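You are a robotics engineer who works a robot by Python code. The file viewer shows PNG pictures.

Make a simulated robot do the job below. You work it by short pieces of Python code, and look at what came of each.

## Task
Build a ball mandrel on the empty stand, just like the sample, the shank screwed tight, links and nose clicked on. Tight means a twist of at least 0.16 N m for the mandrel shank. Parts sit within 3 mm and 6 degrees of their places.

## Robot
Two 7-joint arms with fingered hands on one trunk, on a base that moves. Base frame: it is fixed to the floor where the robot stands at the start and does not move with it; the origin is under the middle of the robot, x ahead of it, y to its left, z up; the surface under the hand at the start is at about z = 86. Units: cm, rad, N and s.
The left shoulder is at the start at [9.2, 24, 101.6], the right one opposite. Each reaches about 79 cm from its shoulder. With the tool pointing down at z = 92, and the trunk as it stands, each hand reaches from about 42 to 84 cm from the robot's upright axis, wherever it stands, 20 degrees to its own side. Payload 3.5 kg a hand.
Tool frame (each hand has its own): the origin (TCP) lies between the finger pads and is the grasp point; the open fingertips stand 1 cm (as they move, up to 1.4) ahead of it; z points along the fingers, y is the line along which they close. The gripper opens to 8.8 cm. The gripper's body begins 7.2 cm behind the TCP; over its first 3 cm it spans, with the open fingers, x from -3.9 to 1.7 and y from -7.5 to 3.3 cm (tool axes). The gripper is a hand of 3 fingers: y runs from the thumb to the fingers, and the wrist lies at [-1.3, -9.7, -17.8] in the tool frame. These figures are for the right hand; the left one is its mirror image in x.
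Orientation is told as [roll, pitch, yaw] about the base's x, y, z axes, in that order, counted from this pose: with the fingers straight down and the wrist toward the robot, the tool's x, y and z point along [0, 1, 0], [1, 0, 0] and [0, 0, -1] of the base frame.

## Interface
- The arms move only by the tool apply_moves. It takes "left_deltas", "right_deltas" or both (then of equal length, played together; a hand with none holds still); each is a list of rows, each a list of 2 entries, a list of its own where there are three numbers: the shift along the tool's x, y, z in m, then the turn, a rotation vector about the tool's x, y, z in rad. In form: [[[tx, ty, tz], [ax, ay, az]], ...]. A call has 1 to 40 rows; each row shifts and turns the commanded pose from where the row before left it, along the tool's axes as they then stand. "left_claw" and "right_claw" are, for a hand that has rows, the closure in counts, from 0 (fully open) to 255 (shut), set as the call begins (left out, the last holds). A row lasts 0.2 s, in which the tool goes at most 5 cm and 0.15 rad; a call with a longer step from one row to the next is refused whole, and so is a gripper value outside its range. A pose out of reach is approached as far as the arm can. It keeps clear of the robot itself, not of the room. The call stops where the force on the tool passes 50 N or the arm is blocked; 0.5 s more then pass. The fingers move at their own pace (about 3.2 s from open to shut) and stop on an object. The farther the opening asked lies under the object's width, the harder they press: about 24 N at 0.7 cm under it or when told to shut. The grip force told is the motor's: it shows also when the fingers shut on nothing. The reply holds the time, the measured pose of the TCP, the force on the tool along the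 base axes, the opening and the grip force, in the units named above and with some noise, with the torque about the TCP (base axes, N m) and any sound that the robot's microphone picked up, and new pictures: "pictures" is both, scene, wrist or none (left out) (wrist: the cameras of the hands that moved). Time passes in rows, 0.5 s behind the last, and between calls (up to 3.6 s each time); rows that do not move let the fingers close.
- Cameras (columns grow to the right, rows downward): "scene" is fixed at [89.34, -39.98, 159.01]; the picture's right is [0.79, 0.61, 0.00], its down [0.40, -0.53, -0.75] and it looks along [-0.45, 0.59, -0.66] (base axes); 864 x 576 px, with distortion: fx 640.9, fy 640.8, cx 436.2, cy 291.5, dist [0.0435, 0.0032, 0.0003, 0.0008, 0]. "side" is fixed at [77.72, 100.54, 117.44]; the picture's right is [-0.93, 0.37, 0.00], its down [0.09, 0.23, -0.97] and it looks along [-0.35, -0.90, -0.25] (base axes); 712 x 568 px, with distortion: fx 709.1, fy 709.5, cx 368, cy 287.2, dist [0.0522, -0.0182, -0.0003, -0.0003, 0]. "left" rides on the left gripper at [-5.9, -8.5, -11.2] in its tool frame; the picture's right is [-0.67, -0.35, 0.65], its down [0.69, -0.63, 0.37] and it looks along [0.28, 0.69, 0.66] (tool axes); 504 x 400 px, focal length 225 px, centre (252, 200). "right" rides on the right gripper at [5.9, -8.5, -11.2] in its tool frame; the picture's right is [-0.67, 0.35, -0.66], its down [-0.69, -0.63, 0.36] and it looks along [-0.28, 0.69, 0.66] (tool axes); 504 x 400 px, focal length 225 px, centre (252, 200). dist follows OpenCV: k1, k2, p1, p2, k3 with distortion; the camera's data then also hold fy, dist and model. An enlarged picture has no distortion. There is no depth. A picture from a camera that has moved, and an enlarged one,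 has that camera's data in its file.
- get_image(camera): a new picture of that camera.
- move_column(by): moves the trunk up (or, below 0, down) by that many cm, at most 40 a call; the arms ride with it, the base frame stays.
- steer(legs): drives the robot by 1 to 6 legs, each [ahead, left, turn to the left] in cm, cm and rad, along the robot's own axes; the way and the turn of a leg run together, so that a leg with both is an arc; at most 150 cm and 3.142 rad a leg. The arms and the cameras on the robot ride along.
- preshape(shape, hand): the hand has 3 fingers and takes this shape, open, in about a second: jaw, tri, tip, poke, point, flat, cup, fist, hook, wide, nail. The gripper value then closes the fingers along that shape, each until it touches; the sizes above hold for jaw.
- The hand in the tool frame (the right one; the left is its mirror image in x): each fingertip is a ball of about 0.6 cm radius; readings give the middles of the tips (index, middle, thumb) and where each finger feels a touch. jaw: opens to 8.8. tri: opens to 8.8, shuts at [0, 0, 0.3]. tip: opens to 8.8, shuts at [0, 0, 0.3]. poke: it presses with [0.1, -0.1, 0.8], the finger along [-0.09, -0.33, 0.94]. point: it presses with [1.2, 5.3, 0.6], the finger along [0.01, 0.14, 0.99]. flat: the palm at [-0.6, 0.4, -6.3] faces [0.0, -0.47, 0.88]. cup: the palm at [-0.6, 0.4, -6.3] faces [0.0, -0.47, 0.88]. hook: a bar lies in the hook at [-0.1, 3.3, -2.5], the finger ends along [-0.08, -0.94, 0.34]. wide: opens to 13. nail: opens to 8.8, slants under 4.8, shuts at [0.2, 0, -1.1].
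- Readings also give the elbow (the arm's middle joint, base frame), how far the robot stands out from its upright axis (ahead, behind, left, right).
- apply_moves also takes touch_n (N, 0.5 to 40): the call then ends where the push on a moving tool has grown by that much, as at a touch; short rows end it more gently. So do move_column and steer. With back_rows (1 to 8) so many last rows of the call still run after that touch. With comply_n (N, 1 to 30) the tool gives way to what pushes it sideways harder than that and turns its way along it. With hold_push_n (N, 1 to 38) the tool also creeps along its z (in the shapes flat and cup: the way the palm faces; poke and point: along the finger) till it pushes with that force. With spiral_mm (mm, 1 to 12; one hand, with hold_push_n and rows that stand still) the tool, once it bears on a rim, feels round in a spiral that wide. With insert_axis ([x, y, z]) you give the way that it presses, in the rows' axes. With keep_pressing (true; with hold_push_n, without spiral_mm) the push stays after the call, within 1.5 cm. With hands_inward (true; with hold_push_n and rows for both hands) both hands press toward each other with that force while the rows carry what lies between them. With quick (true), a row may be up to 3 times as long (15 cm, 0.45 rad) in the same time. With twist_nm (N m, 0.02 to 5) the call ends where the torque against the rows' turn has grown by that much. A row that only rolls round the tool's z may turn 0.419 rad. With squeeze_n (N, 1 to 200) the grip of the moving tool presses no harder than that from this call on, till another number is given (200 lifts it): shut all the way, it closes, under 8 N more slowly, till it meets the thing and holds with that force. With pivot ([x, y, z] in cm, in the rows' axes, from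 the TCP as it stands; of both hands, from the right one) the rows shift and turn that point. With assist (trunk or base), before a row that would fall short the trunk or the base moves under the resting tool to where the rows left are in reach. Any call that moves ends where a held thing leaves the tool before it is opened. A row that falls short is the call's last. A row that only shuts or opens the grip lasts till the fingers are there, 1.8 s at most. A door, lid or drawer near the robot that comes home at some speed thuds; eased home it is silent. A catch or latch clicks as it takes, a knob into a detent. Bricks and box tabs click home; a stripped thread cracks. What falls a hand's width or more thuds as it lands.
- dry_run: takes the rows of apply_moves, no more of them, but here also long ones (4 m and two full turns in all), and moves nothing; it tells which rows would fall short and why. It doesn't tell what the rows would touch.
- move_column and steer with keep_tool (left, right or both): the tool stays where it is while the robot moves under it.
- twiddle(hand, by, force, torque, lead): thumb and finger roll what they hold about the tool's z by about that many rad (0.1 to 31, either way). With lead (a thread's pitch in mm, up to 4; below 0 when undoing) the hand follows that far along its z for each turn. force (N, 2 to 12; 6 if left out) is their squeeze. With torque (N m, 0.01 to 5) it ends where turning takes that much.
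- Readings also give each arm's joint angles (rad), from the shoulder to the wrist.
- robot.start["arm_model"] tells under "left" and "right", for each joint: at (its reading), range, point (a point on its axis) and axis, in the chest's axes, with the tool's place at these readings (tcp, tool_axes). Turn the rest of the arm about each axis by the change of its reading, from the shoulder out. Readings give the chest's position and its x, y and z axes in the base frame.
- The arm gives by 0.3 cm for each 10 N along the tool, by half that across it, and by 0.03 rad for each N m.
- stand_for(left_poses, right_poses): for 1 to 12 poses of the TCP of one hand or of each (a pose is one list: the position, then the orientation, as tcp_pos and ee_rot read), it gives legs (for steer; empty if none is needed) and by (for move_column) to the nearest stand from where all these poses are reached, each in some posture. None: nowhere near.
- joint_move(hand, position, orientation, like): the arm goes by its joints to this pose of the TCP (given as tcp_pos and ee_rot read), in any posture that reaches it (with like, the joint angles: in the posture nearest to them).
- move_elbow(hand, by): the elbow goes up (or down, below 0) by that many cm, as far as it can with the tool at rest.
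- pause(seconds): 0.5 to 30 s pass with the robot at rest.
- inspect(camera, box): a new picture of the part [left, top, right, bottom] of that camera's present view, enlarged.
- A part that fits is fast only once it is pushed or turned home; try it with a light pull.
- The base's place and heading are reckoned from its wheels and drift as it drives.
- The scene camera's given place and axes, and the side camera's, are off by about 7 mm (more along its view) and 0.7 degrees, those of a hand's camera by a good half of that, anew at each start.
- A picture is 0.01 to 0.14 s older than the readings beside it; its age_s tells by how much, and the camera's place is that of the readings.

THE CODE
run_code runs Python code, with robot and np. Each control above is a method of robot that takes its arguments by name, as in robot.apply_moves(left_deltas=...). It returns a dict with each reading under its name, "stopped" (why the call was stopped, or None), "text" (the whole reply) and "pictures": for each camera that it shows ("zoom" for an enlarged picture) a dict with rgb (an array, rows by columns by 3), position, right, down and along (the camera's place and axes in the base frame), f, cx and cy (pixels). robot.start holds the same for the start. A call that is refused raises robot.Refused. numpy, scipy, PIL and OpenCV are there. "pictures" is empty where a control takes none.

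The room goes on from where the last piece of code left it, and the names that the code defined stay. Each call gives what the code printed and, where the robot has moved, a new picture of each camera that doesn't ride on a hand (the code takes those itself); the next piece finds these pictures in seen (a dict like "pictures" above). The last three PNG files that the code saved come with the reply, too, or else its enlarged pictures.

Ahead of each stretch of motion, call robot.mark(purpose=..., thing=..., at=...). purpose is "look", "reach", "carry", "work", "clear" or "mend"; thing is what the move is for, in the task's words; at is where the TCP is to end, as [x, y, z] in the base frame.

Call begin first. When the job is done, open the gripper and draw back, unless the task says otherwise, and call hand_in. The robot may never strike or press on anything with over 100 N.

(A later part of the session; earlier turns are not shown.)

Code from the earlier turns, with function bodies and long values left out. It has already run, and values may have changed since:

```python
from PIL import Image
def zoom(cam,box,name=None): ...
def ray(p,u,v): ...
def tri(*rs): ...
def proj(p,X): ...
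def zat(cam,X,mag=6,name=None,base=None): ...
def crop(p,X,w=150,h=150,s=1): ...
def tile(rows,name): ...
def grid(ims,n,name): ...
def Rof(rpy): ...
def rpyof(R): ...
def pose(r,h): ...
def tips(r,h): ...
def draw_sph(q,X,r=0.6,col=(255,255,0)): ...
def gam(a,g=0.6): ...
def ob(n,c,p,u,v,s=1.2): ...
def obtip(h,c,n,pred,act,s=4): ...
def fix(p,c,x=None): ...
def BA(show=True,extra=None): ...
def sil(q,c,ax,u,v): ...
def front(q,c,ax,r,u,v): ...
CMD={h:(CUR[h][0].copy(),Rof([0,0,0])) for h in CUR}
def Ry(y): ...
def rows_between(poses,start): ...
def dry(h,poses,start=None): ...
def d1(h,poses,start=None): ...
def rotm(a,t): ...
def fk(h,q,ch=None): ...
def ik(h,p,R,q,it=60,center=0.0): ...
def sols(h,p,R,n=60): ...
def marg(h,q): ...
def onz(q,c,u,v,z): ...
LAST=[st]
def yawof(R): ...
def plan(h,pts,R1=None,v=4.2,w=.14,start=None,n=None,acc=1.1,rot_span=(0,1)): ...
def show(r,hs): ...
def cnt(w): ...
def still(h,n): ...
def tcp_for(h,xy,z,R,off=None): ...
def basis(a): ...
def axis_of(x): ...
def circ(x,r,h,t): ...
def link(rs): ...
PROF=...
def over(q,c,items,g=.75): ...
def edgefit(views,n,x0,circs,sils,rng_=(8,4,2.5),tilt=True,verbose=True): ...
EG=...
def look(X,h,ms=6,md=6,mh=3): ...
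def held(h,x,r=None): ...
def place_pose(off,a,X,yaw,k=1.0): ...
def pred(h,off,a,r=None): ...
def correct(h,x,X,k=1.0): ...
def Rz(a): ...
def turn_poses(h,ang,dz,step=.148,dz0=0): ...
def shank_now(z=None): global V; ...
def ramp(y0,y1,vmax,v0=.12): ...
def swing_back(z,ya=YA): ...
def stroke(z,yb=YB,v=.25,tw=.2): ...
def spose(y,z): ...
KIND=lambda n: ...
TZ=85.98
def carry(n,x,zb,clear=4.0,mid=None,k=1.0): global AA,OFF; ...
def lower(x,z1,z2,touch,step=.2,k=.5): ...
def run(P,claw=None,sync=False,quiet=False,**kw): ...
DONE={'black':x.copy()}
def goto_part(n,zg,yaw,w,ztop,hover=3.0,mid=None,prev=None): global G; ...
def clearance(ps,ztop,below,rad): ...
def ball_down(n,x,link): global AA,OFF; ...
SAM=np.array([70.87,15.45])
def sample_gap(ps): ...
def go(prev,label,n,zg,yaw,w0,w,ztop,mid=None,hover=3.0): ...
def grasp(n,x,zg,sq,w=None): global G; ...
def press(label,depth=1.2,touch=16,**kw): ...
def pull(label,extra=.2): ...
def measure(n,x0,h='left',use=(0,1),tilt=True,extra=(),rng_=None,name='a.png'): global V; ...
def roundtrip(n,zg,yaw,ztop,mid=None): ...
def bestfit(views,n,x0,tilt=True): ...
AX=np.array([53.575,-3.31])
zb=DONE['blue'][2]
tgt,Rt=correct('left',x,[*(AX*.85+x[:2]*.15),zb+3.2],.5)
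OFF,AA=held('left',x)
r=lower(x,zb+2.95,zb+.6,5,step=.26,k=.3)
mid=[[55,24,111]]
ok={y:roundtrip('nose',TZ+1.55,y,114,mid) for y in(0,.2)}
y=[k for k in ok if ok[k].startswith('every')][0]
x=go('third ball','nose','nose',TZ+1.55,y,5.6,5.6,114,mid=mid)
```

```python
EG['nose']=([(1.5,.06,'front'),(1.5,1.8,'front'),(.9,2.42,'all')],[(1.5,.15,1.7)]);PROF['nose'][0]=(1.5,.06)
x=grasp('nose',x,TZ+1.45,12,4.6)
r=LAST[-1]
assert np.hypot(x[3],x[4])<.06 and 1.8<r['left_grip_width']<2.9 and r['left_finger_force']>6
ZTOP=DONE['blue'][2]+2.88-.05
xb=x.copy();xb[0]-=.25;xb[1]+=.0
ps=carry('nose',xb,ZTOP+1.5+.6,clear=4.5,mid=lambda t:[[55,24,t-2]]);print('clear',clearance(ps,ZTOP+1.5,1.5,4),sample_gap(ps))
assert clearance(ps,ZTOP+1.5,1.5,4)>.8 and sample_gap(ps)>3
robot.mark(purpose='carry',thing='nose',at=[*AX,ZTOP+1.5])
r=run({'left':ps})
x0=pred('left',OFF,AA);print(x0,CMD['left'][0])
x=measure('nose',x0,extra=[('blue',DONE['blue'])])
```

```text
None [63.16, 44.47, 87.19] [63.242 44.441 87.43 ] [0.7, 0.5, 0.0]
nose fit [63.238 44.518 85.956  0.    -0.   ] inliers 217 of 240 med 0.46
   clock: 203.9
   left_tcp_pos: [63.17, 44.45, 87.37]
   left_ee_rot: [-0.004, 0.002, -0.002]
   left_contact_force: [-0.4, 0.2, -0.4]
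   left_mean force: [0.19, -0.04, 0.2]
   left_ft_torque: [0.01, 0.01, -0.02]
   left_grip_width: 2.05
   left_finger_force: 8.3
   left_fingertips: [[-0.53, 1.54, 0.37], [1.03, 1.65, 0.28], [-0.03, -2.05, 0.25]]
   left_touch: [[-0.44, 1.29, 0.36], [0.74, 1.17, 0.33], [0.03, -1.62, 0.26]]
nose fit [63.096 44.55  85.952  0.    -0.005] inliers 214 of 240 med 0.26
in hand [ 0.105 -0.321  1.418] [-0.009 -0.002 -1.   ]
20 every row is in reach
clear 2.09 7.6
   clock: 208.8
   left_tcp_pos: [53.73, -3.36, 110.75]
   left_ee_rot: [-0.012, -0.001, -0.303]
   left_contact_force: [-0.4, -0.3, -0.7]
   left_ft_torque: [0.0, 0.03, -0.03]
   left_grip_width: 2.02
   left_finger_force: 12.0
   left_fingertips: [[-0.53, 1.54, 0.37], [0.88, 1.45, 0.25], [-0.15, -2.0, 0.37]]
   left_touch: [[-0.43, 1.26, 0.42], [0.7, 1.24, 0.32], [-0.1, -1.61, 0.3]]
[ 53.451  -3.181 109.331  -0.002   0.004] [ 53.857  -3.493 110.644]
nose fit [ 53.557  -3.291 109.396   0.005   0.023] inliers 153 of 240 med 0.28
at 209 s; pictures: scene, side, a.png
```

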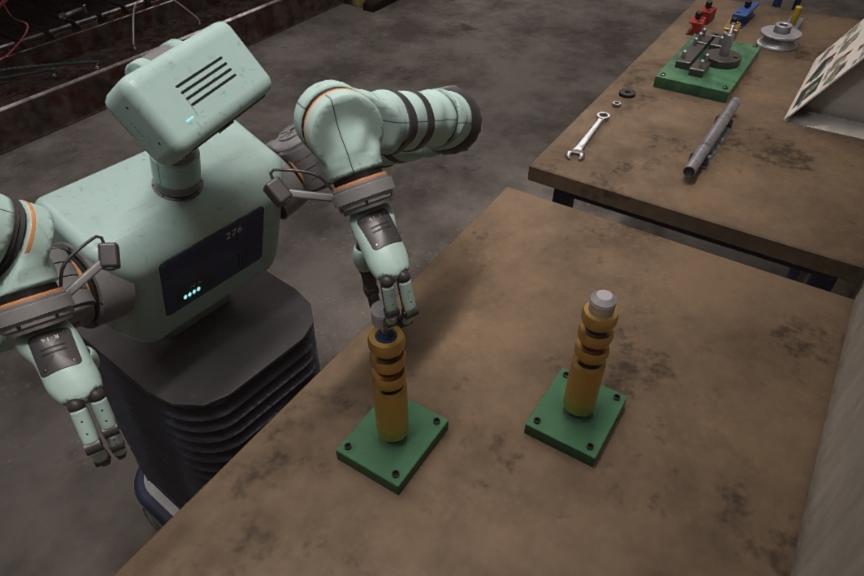

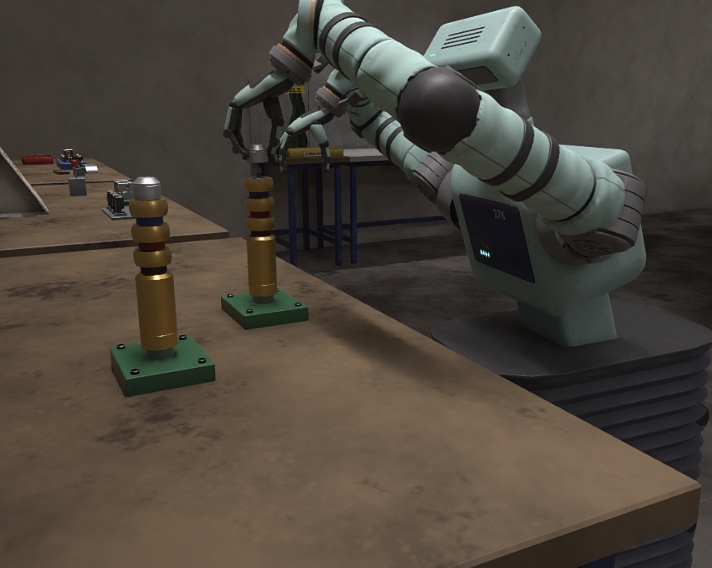

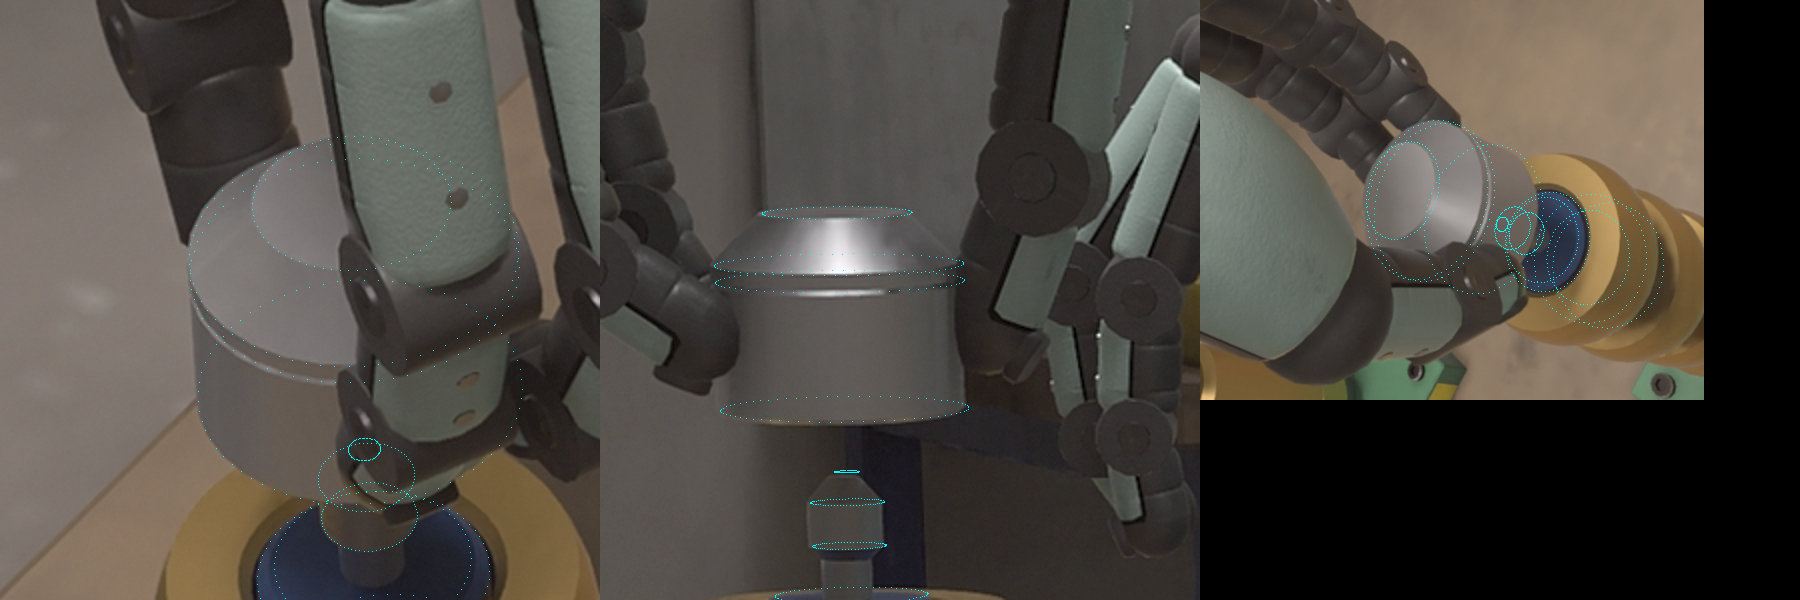

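```python
x[0]+=.02
OFF,AA=held('left',x)
r=lower(x,ZTOP+1.6,ZTOP-.2,5)
x0=pred('left',OFF,AA);print(x0,ZTOP,CMD['left'][0])
x=measure('nose',x0)
xn=measure('nose',np.r_[SAM,107.1],h=None,tilt=False,name='b.png')
```

```text
clock: 211.8
   left_tcp_pos: [53.83, -3.42, 108.66]
   left_ee_rot: [0.0, 0.001, -0.304]
   left_contact_force: [-0.5, 0.1, 0.4]
   left_ft_torque: [-0.04, -0.01, 0.02]
   left_grip_width: 2.03
   left_finger_force: 11.4
   left_fingertips: [[-0.53, 1.54, 0.37], [0.88, 1.45, 0.25], [-0.15, -2.0, 0.37]]
   left_touch: [[-0.38, 1.37, 0.43], [0.74, 1.19, 0.3], [-0.07, -1.57, 0.32]]
   stopped in row 11 (left hand): the force on the tool changed by as much as was asked; the commanded pose now lies on the row's line, as far along as the tool got
[ 53.68   -3.334 107.306   0.003   0.011] 107.12629182497709 [ 53.852  -3.527 108.66 ]
nose fit [ 53.575  -3.313 107.249   0.003   0.   ] inliers 158 of 240 med 0.28
nose fit [ 70.839  15.528 107.133  -0.     -0.   ] inliers 224 of 240 med 0.25
at 212 s; pictures: scene, side, a.png, b.png
```

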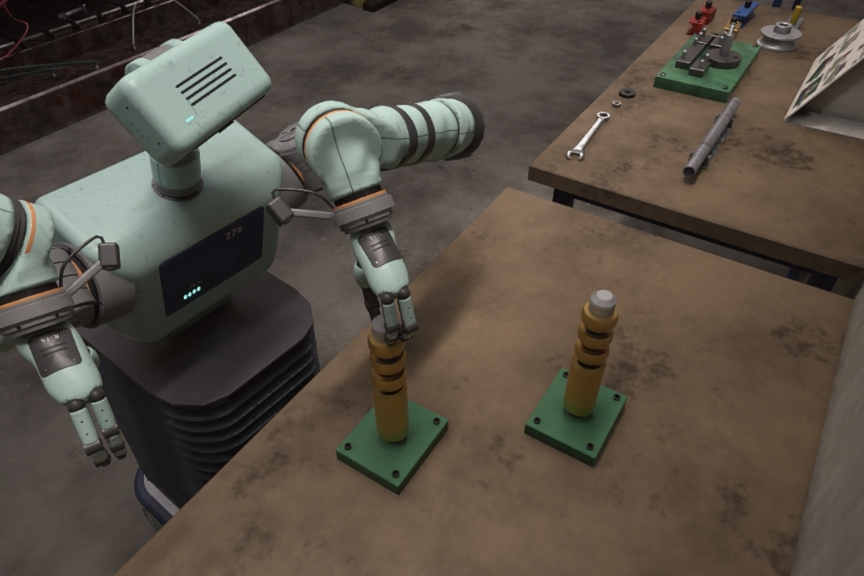

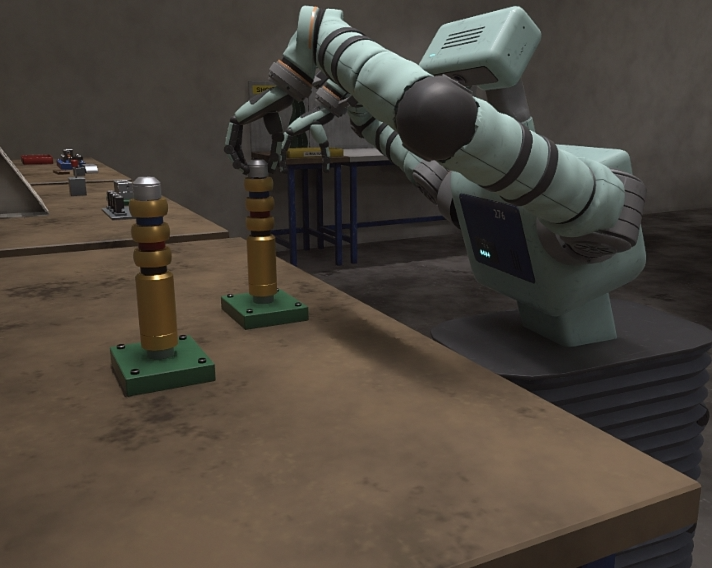

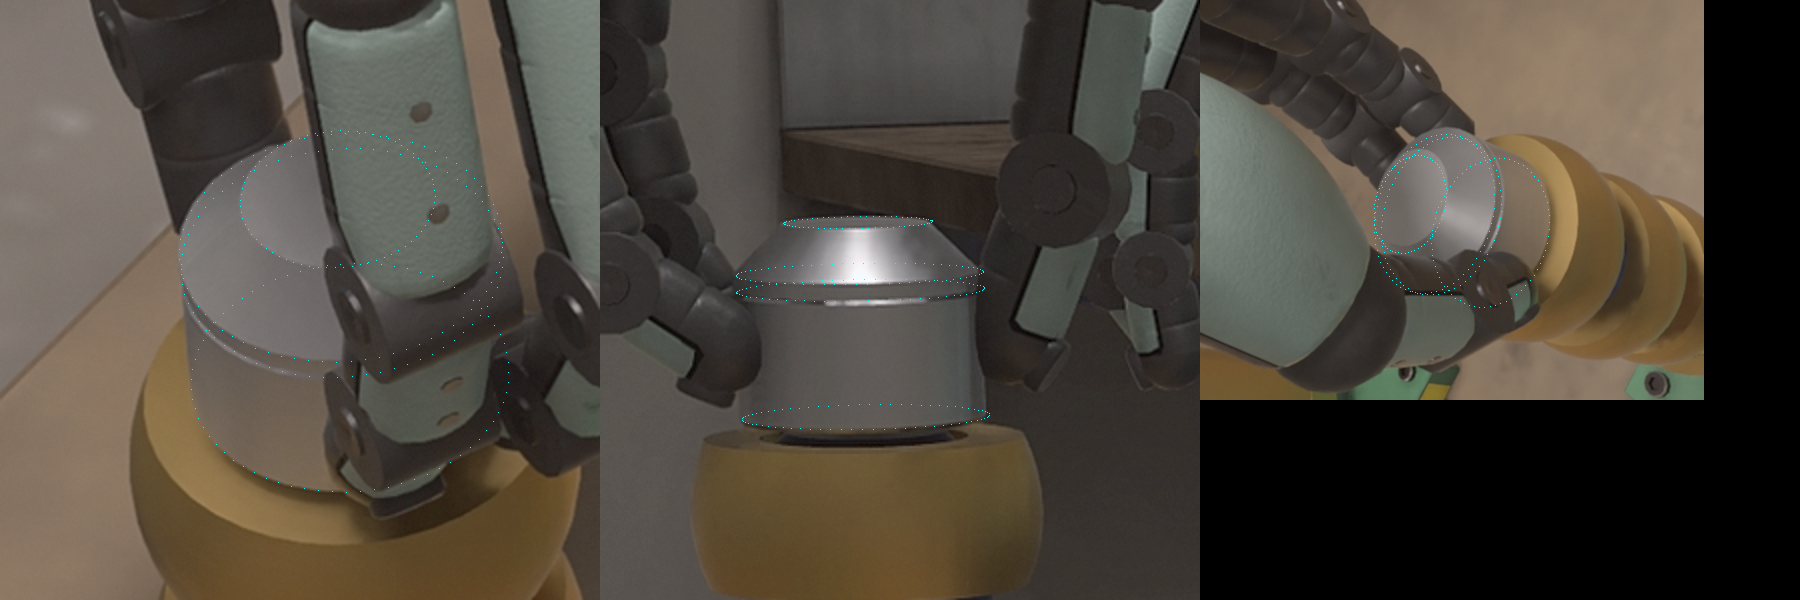

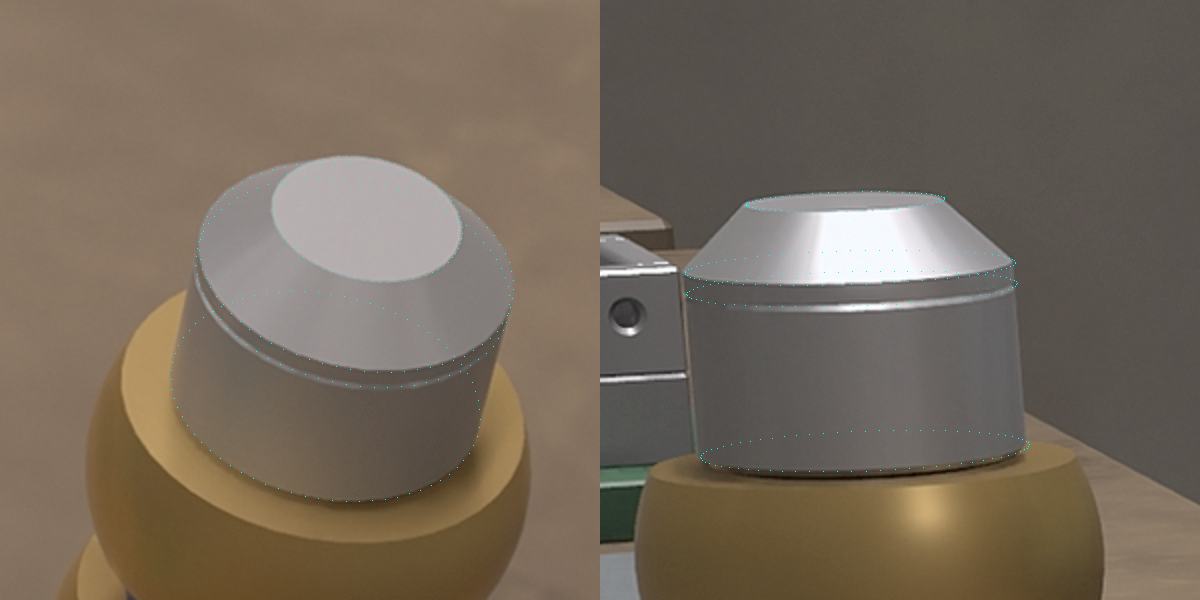

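```python
r=press('nose',.96,24,squeeze_n=17);print(CMD['left'][0])
x=measure('nose',x)
```

```text
clock: 213.6
   left_tcp_pos: [53.81, -3.33, 108.37]
   left_ee_rot: [0.001, -0.005, -0.303]
   left_contact_force: [3.2, -1.3, 17.2]
   left_ft_torque: [-0.03, -0.02, -0.02]
   left_grip_width: 2.03
   left_finger_force: 16.8
   left_fingertips: [[-0.48, 1.63, 0.19], [0.88, 1.45, 0.25], [-0.06, -1.92, 0.24]]
   left_touch: [[-0.51, 1.29, 0.37], [0.83, 1.21, 0.24], [-0.05, -1.44, 0.23]]
   heard: snap
[ 53.852  -3.527 107.7  ]
nose fit [ 53.549  -3.305 107.132  -0.001   0.002] inliers 158 of 240 med 0.28
at 214 s; pictures: scene, side, a.png
```

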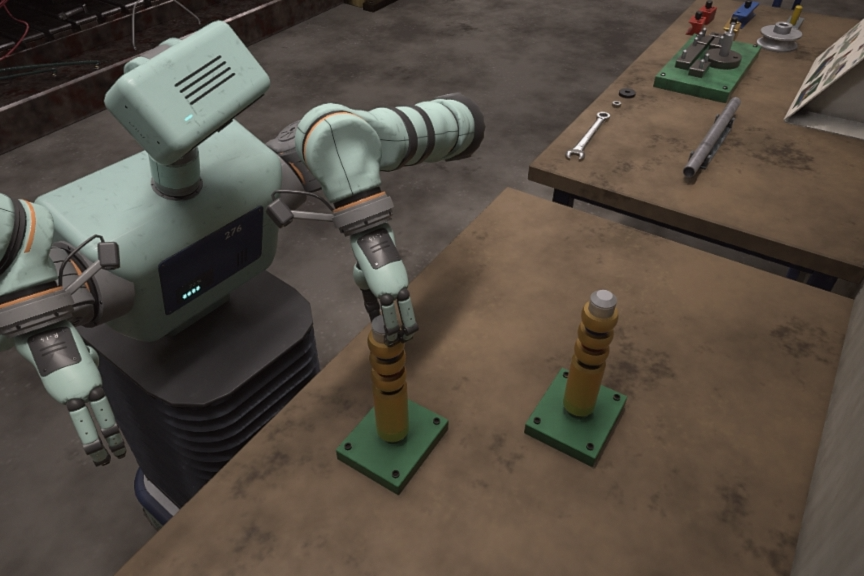

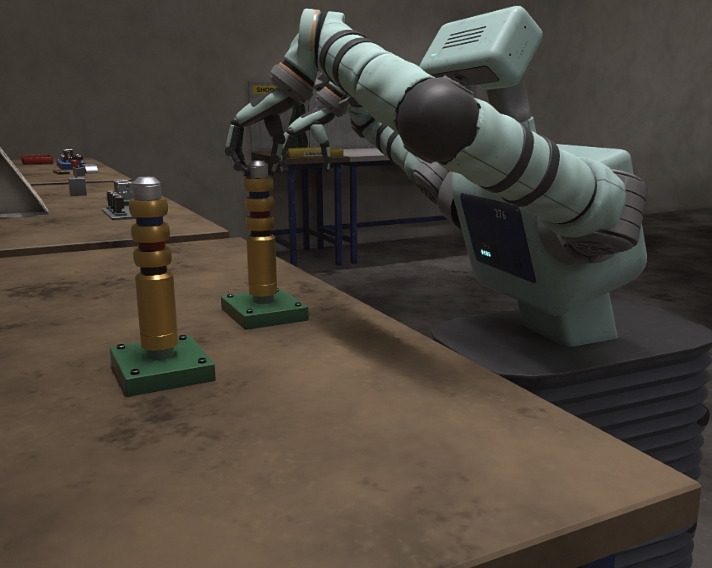

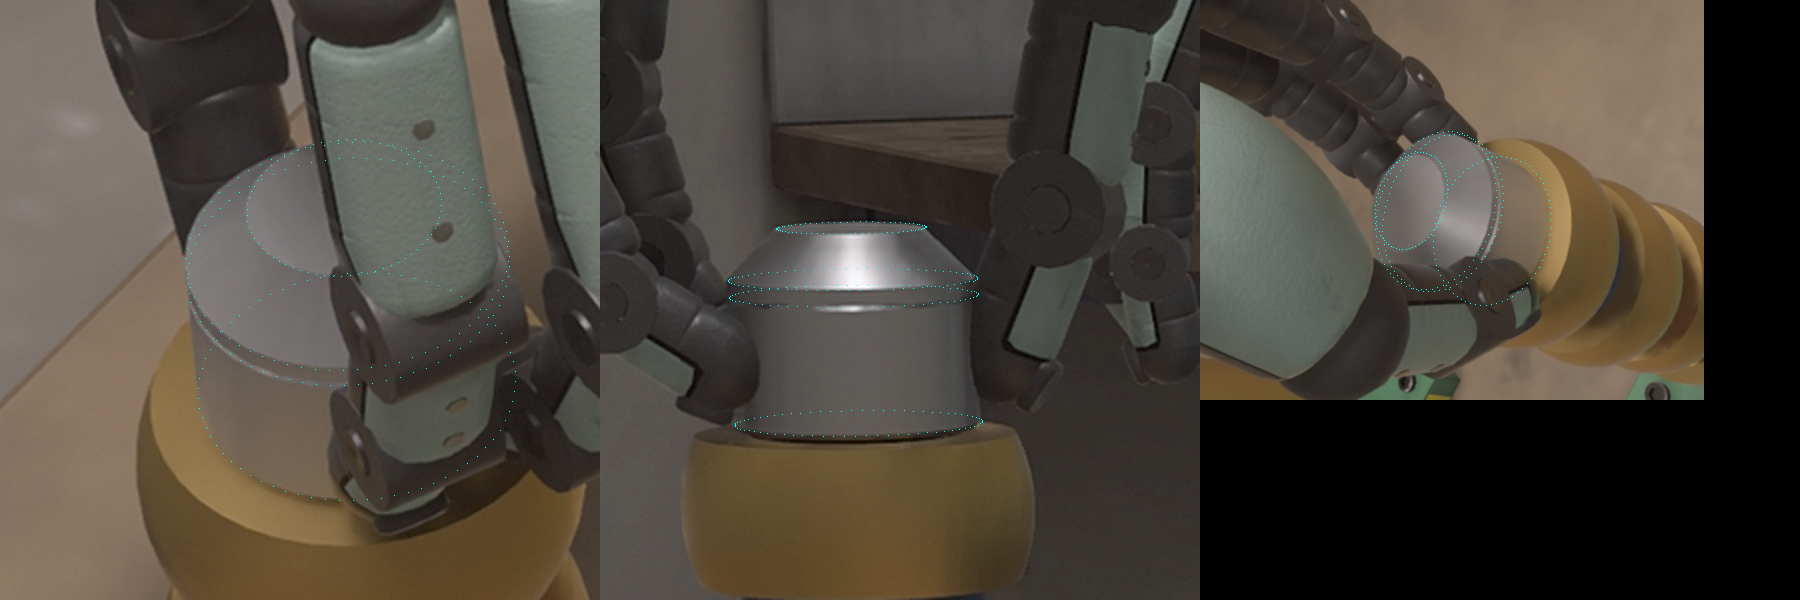

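```python
c,Rc=CMD['left']
robot.mark(purpose='work',thing='nose',at=(c+[0,0,1.05]).tolist())
r=run({'left':[(c+[0,0,d],Rc) for d in(.3,.58,.8,.96,1.05)]})
x=measure('nose',x)
```

```text
clock: 214.8
   left_tcp_pos: [53.83, -3.47, 108.41]
   left_ee_rot: [0.001, 0.004, -0.305]
   left_contact_force: [-1.3, -1.7, -4.3]
   left_ft_torque: [-0.01, 0.0, 0.02]
   left_grip_width: 1.98
   left_finger_force: 17.2
   left_fingertips: [[-0.48, 1.63, 0.19], [0.88, 1.45, 0.25], [-0.06, -1.92, 0.24]]
   left_touch: [[-0.39, 1.31, 0.32], [0.82, 1.17, 0.33], [-0.1, -1.56, 0.2]]
nose fit [ 53.568  -3.293 107.135   0.005   0.002] inliers 168 of 240 med 0.40
at 215 s; pictures: scene, side, a.png
```

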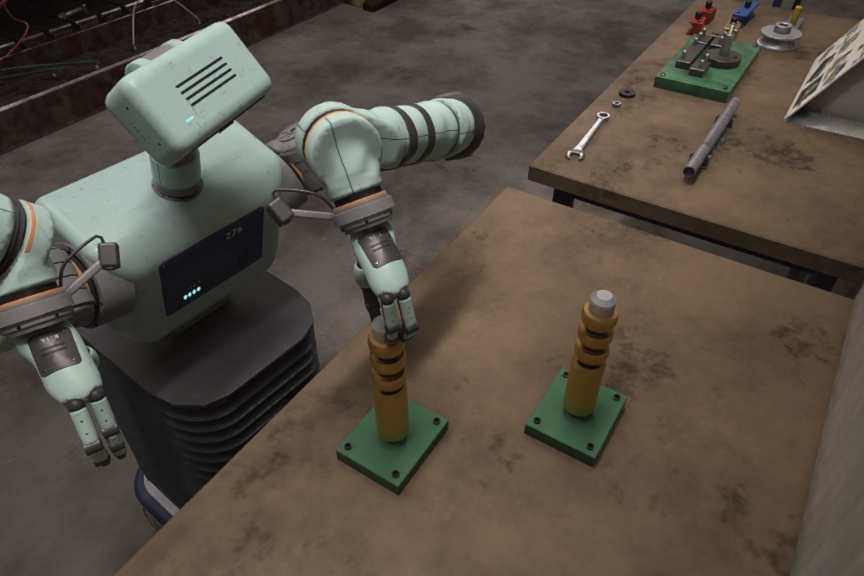

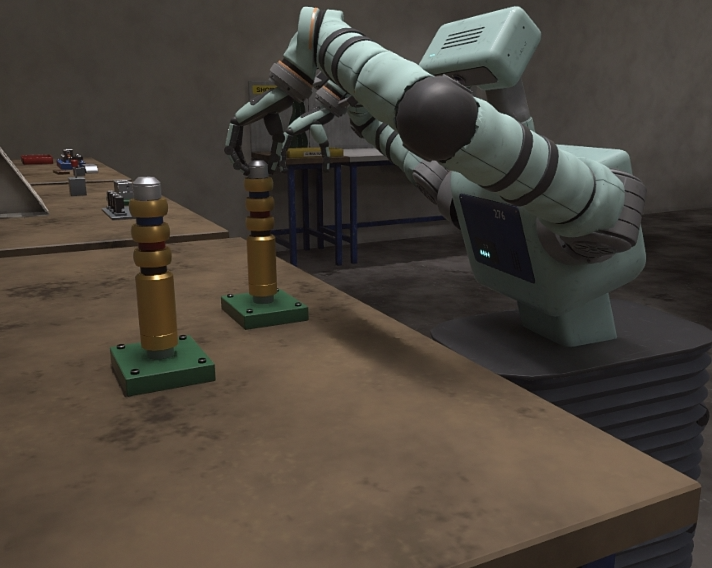

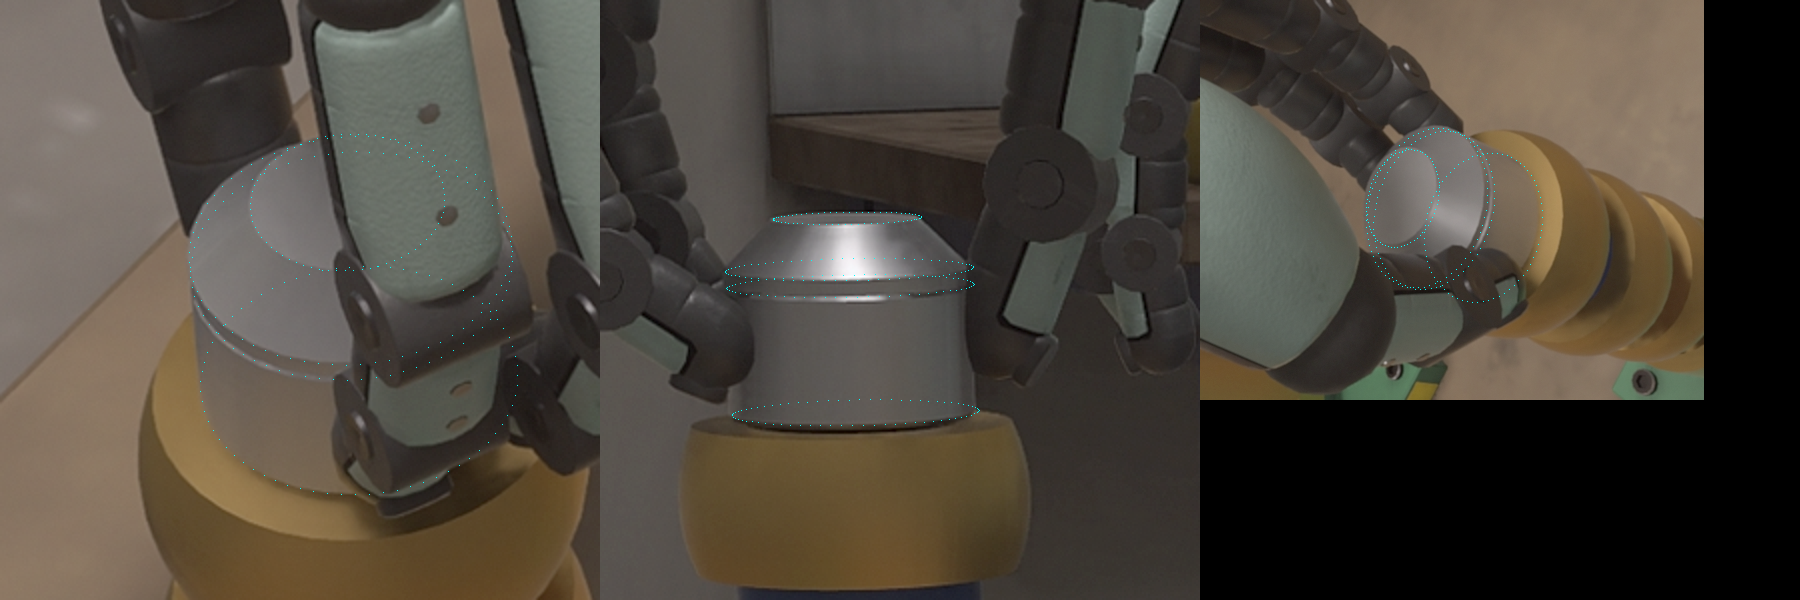

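```python
c,Rc=CMD['left'];park=np.array([47,28,113.])
ps=plan('left',[[c[0],c[1],116],park],Ry(-.1),v=4.2,acc=1.1);print(d1('left',ps),clearance(ps,109.6,1.1,3))
robot.mark(purpose='clear',thing='nose',at=park.tolist())
r=run({'left':still('left',1)},{'left':cnt(4.8)},quiet=True);print(r['stopped'],r.get('heard'))
r=run({'left':ps},{'left':0})
xN=measure('nose',x,h=None,name='c.png')
xs=shank_now(89.5)
print('sounds:',[(q['clock'],q['heard']) for q in LAST if q.get('heard')])
a=zoom('side',[90,140,330,400]);b=zoom('scene',[330,275,650,495])
Image.fromarray(gam(a['rgb'],.75)).save('b.png');Image.fromarray(b['rgb']).save('c.png')
grid([gam(zat('side',np.r_[SAM,103.5],5)['rgb'],.7),gam(zat('side',np.r_[AX,103.5],6)['rgb'],.7)],2,'a.png')
```

```text
every row is in reach 0.0
None None
   clock: 219.6
   left_tcp_pos: [47.02, 27.91, 112.69]
   left_ee_rot: [-0.002, 0.001, -0.103]
   left_contact_force: [0.2, -0.4, -0.5]
   left_ft_torque: [0.0, 0.0, 0.0]
   left_grip_width: 8.27
   left_finger_force: 0.1
   left_fingertips: [[-0.54, 4.92, 0.29], [0.98, 5.0, 0.41], [0.03, -5.04, 0.09]]
nose fit [ 53.562  -3.308 107.132  -0.003   0.003] inliers 202 of 240 med 0.27
shank fit [53.593 -3.34  89.507  0.     0.001] inliers 200 of 224 med 0.24
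sounds: [(100.2, 'snap'), (138.2, 'snap'), (173.1, 'snap, pop'), (173.9, 'snap'), (213.6, 'snap')]
at 220 s; pictures: scene, side, b.png, c.png, a.png
```

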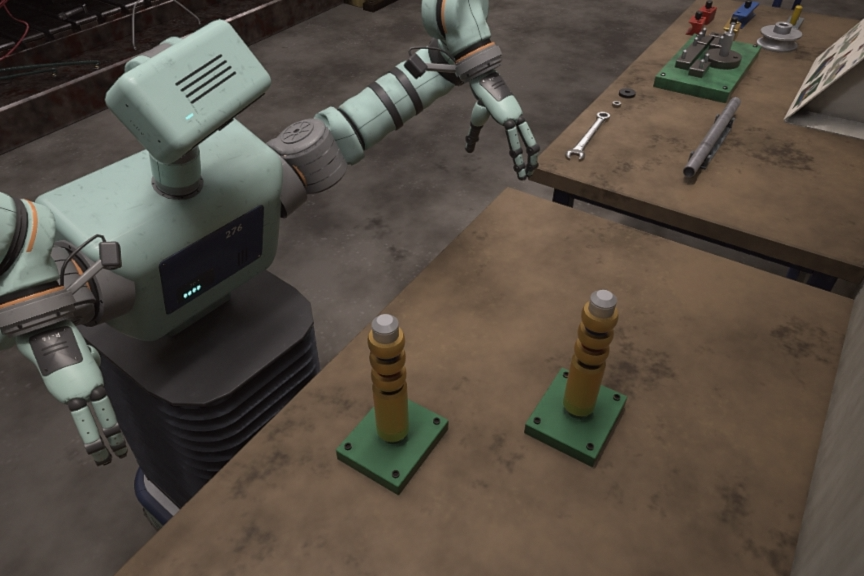

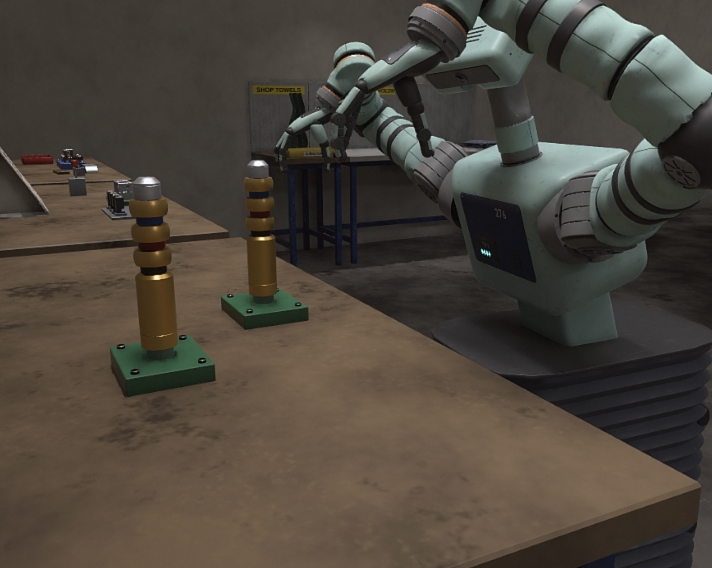

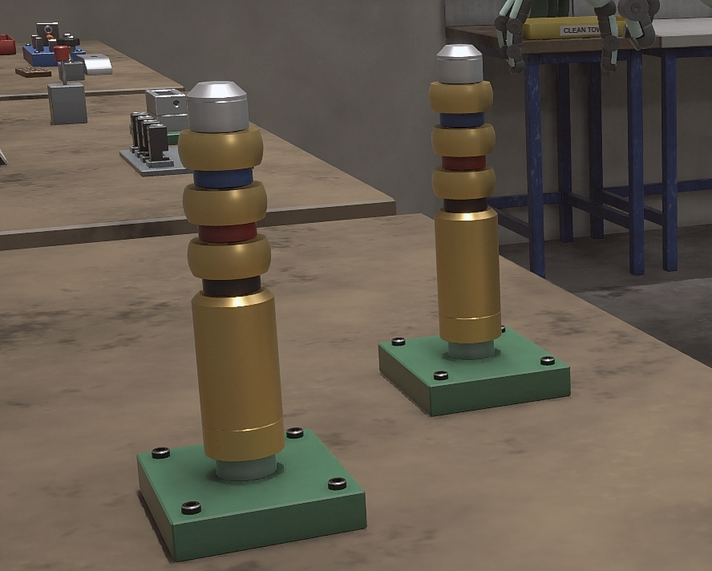

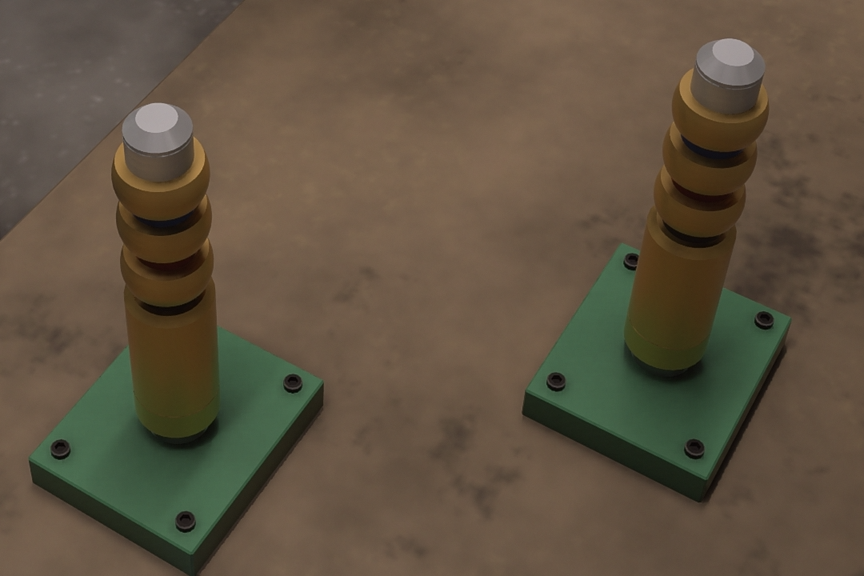

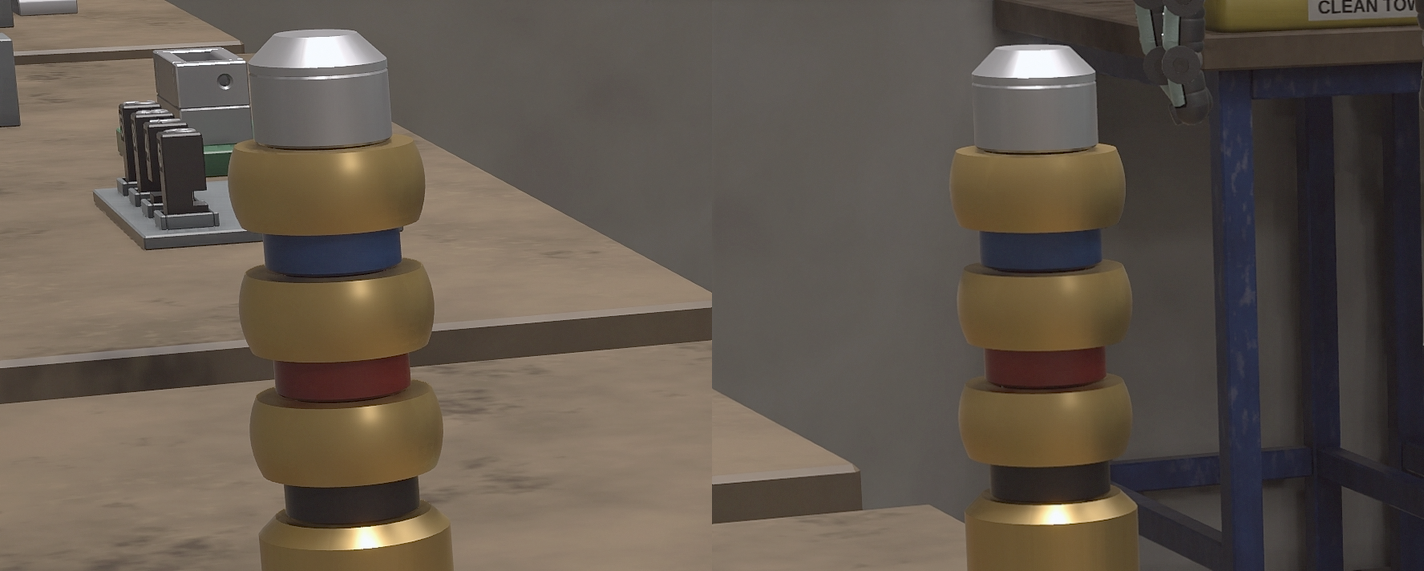

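Request:
hand_in()

```text
Handed in.
```

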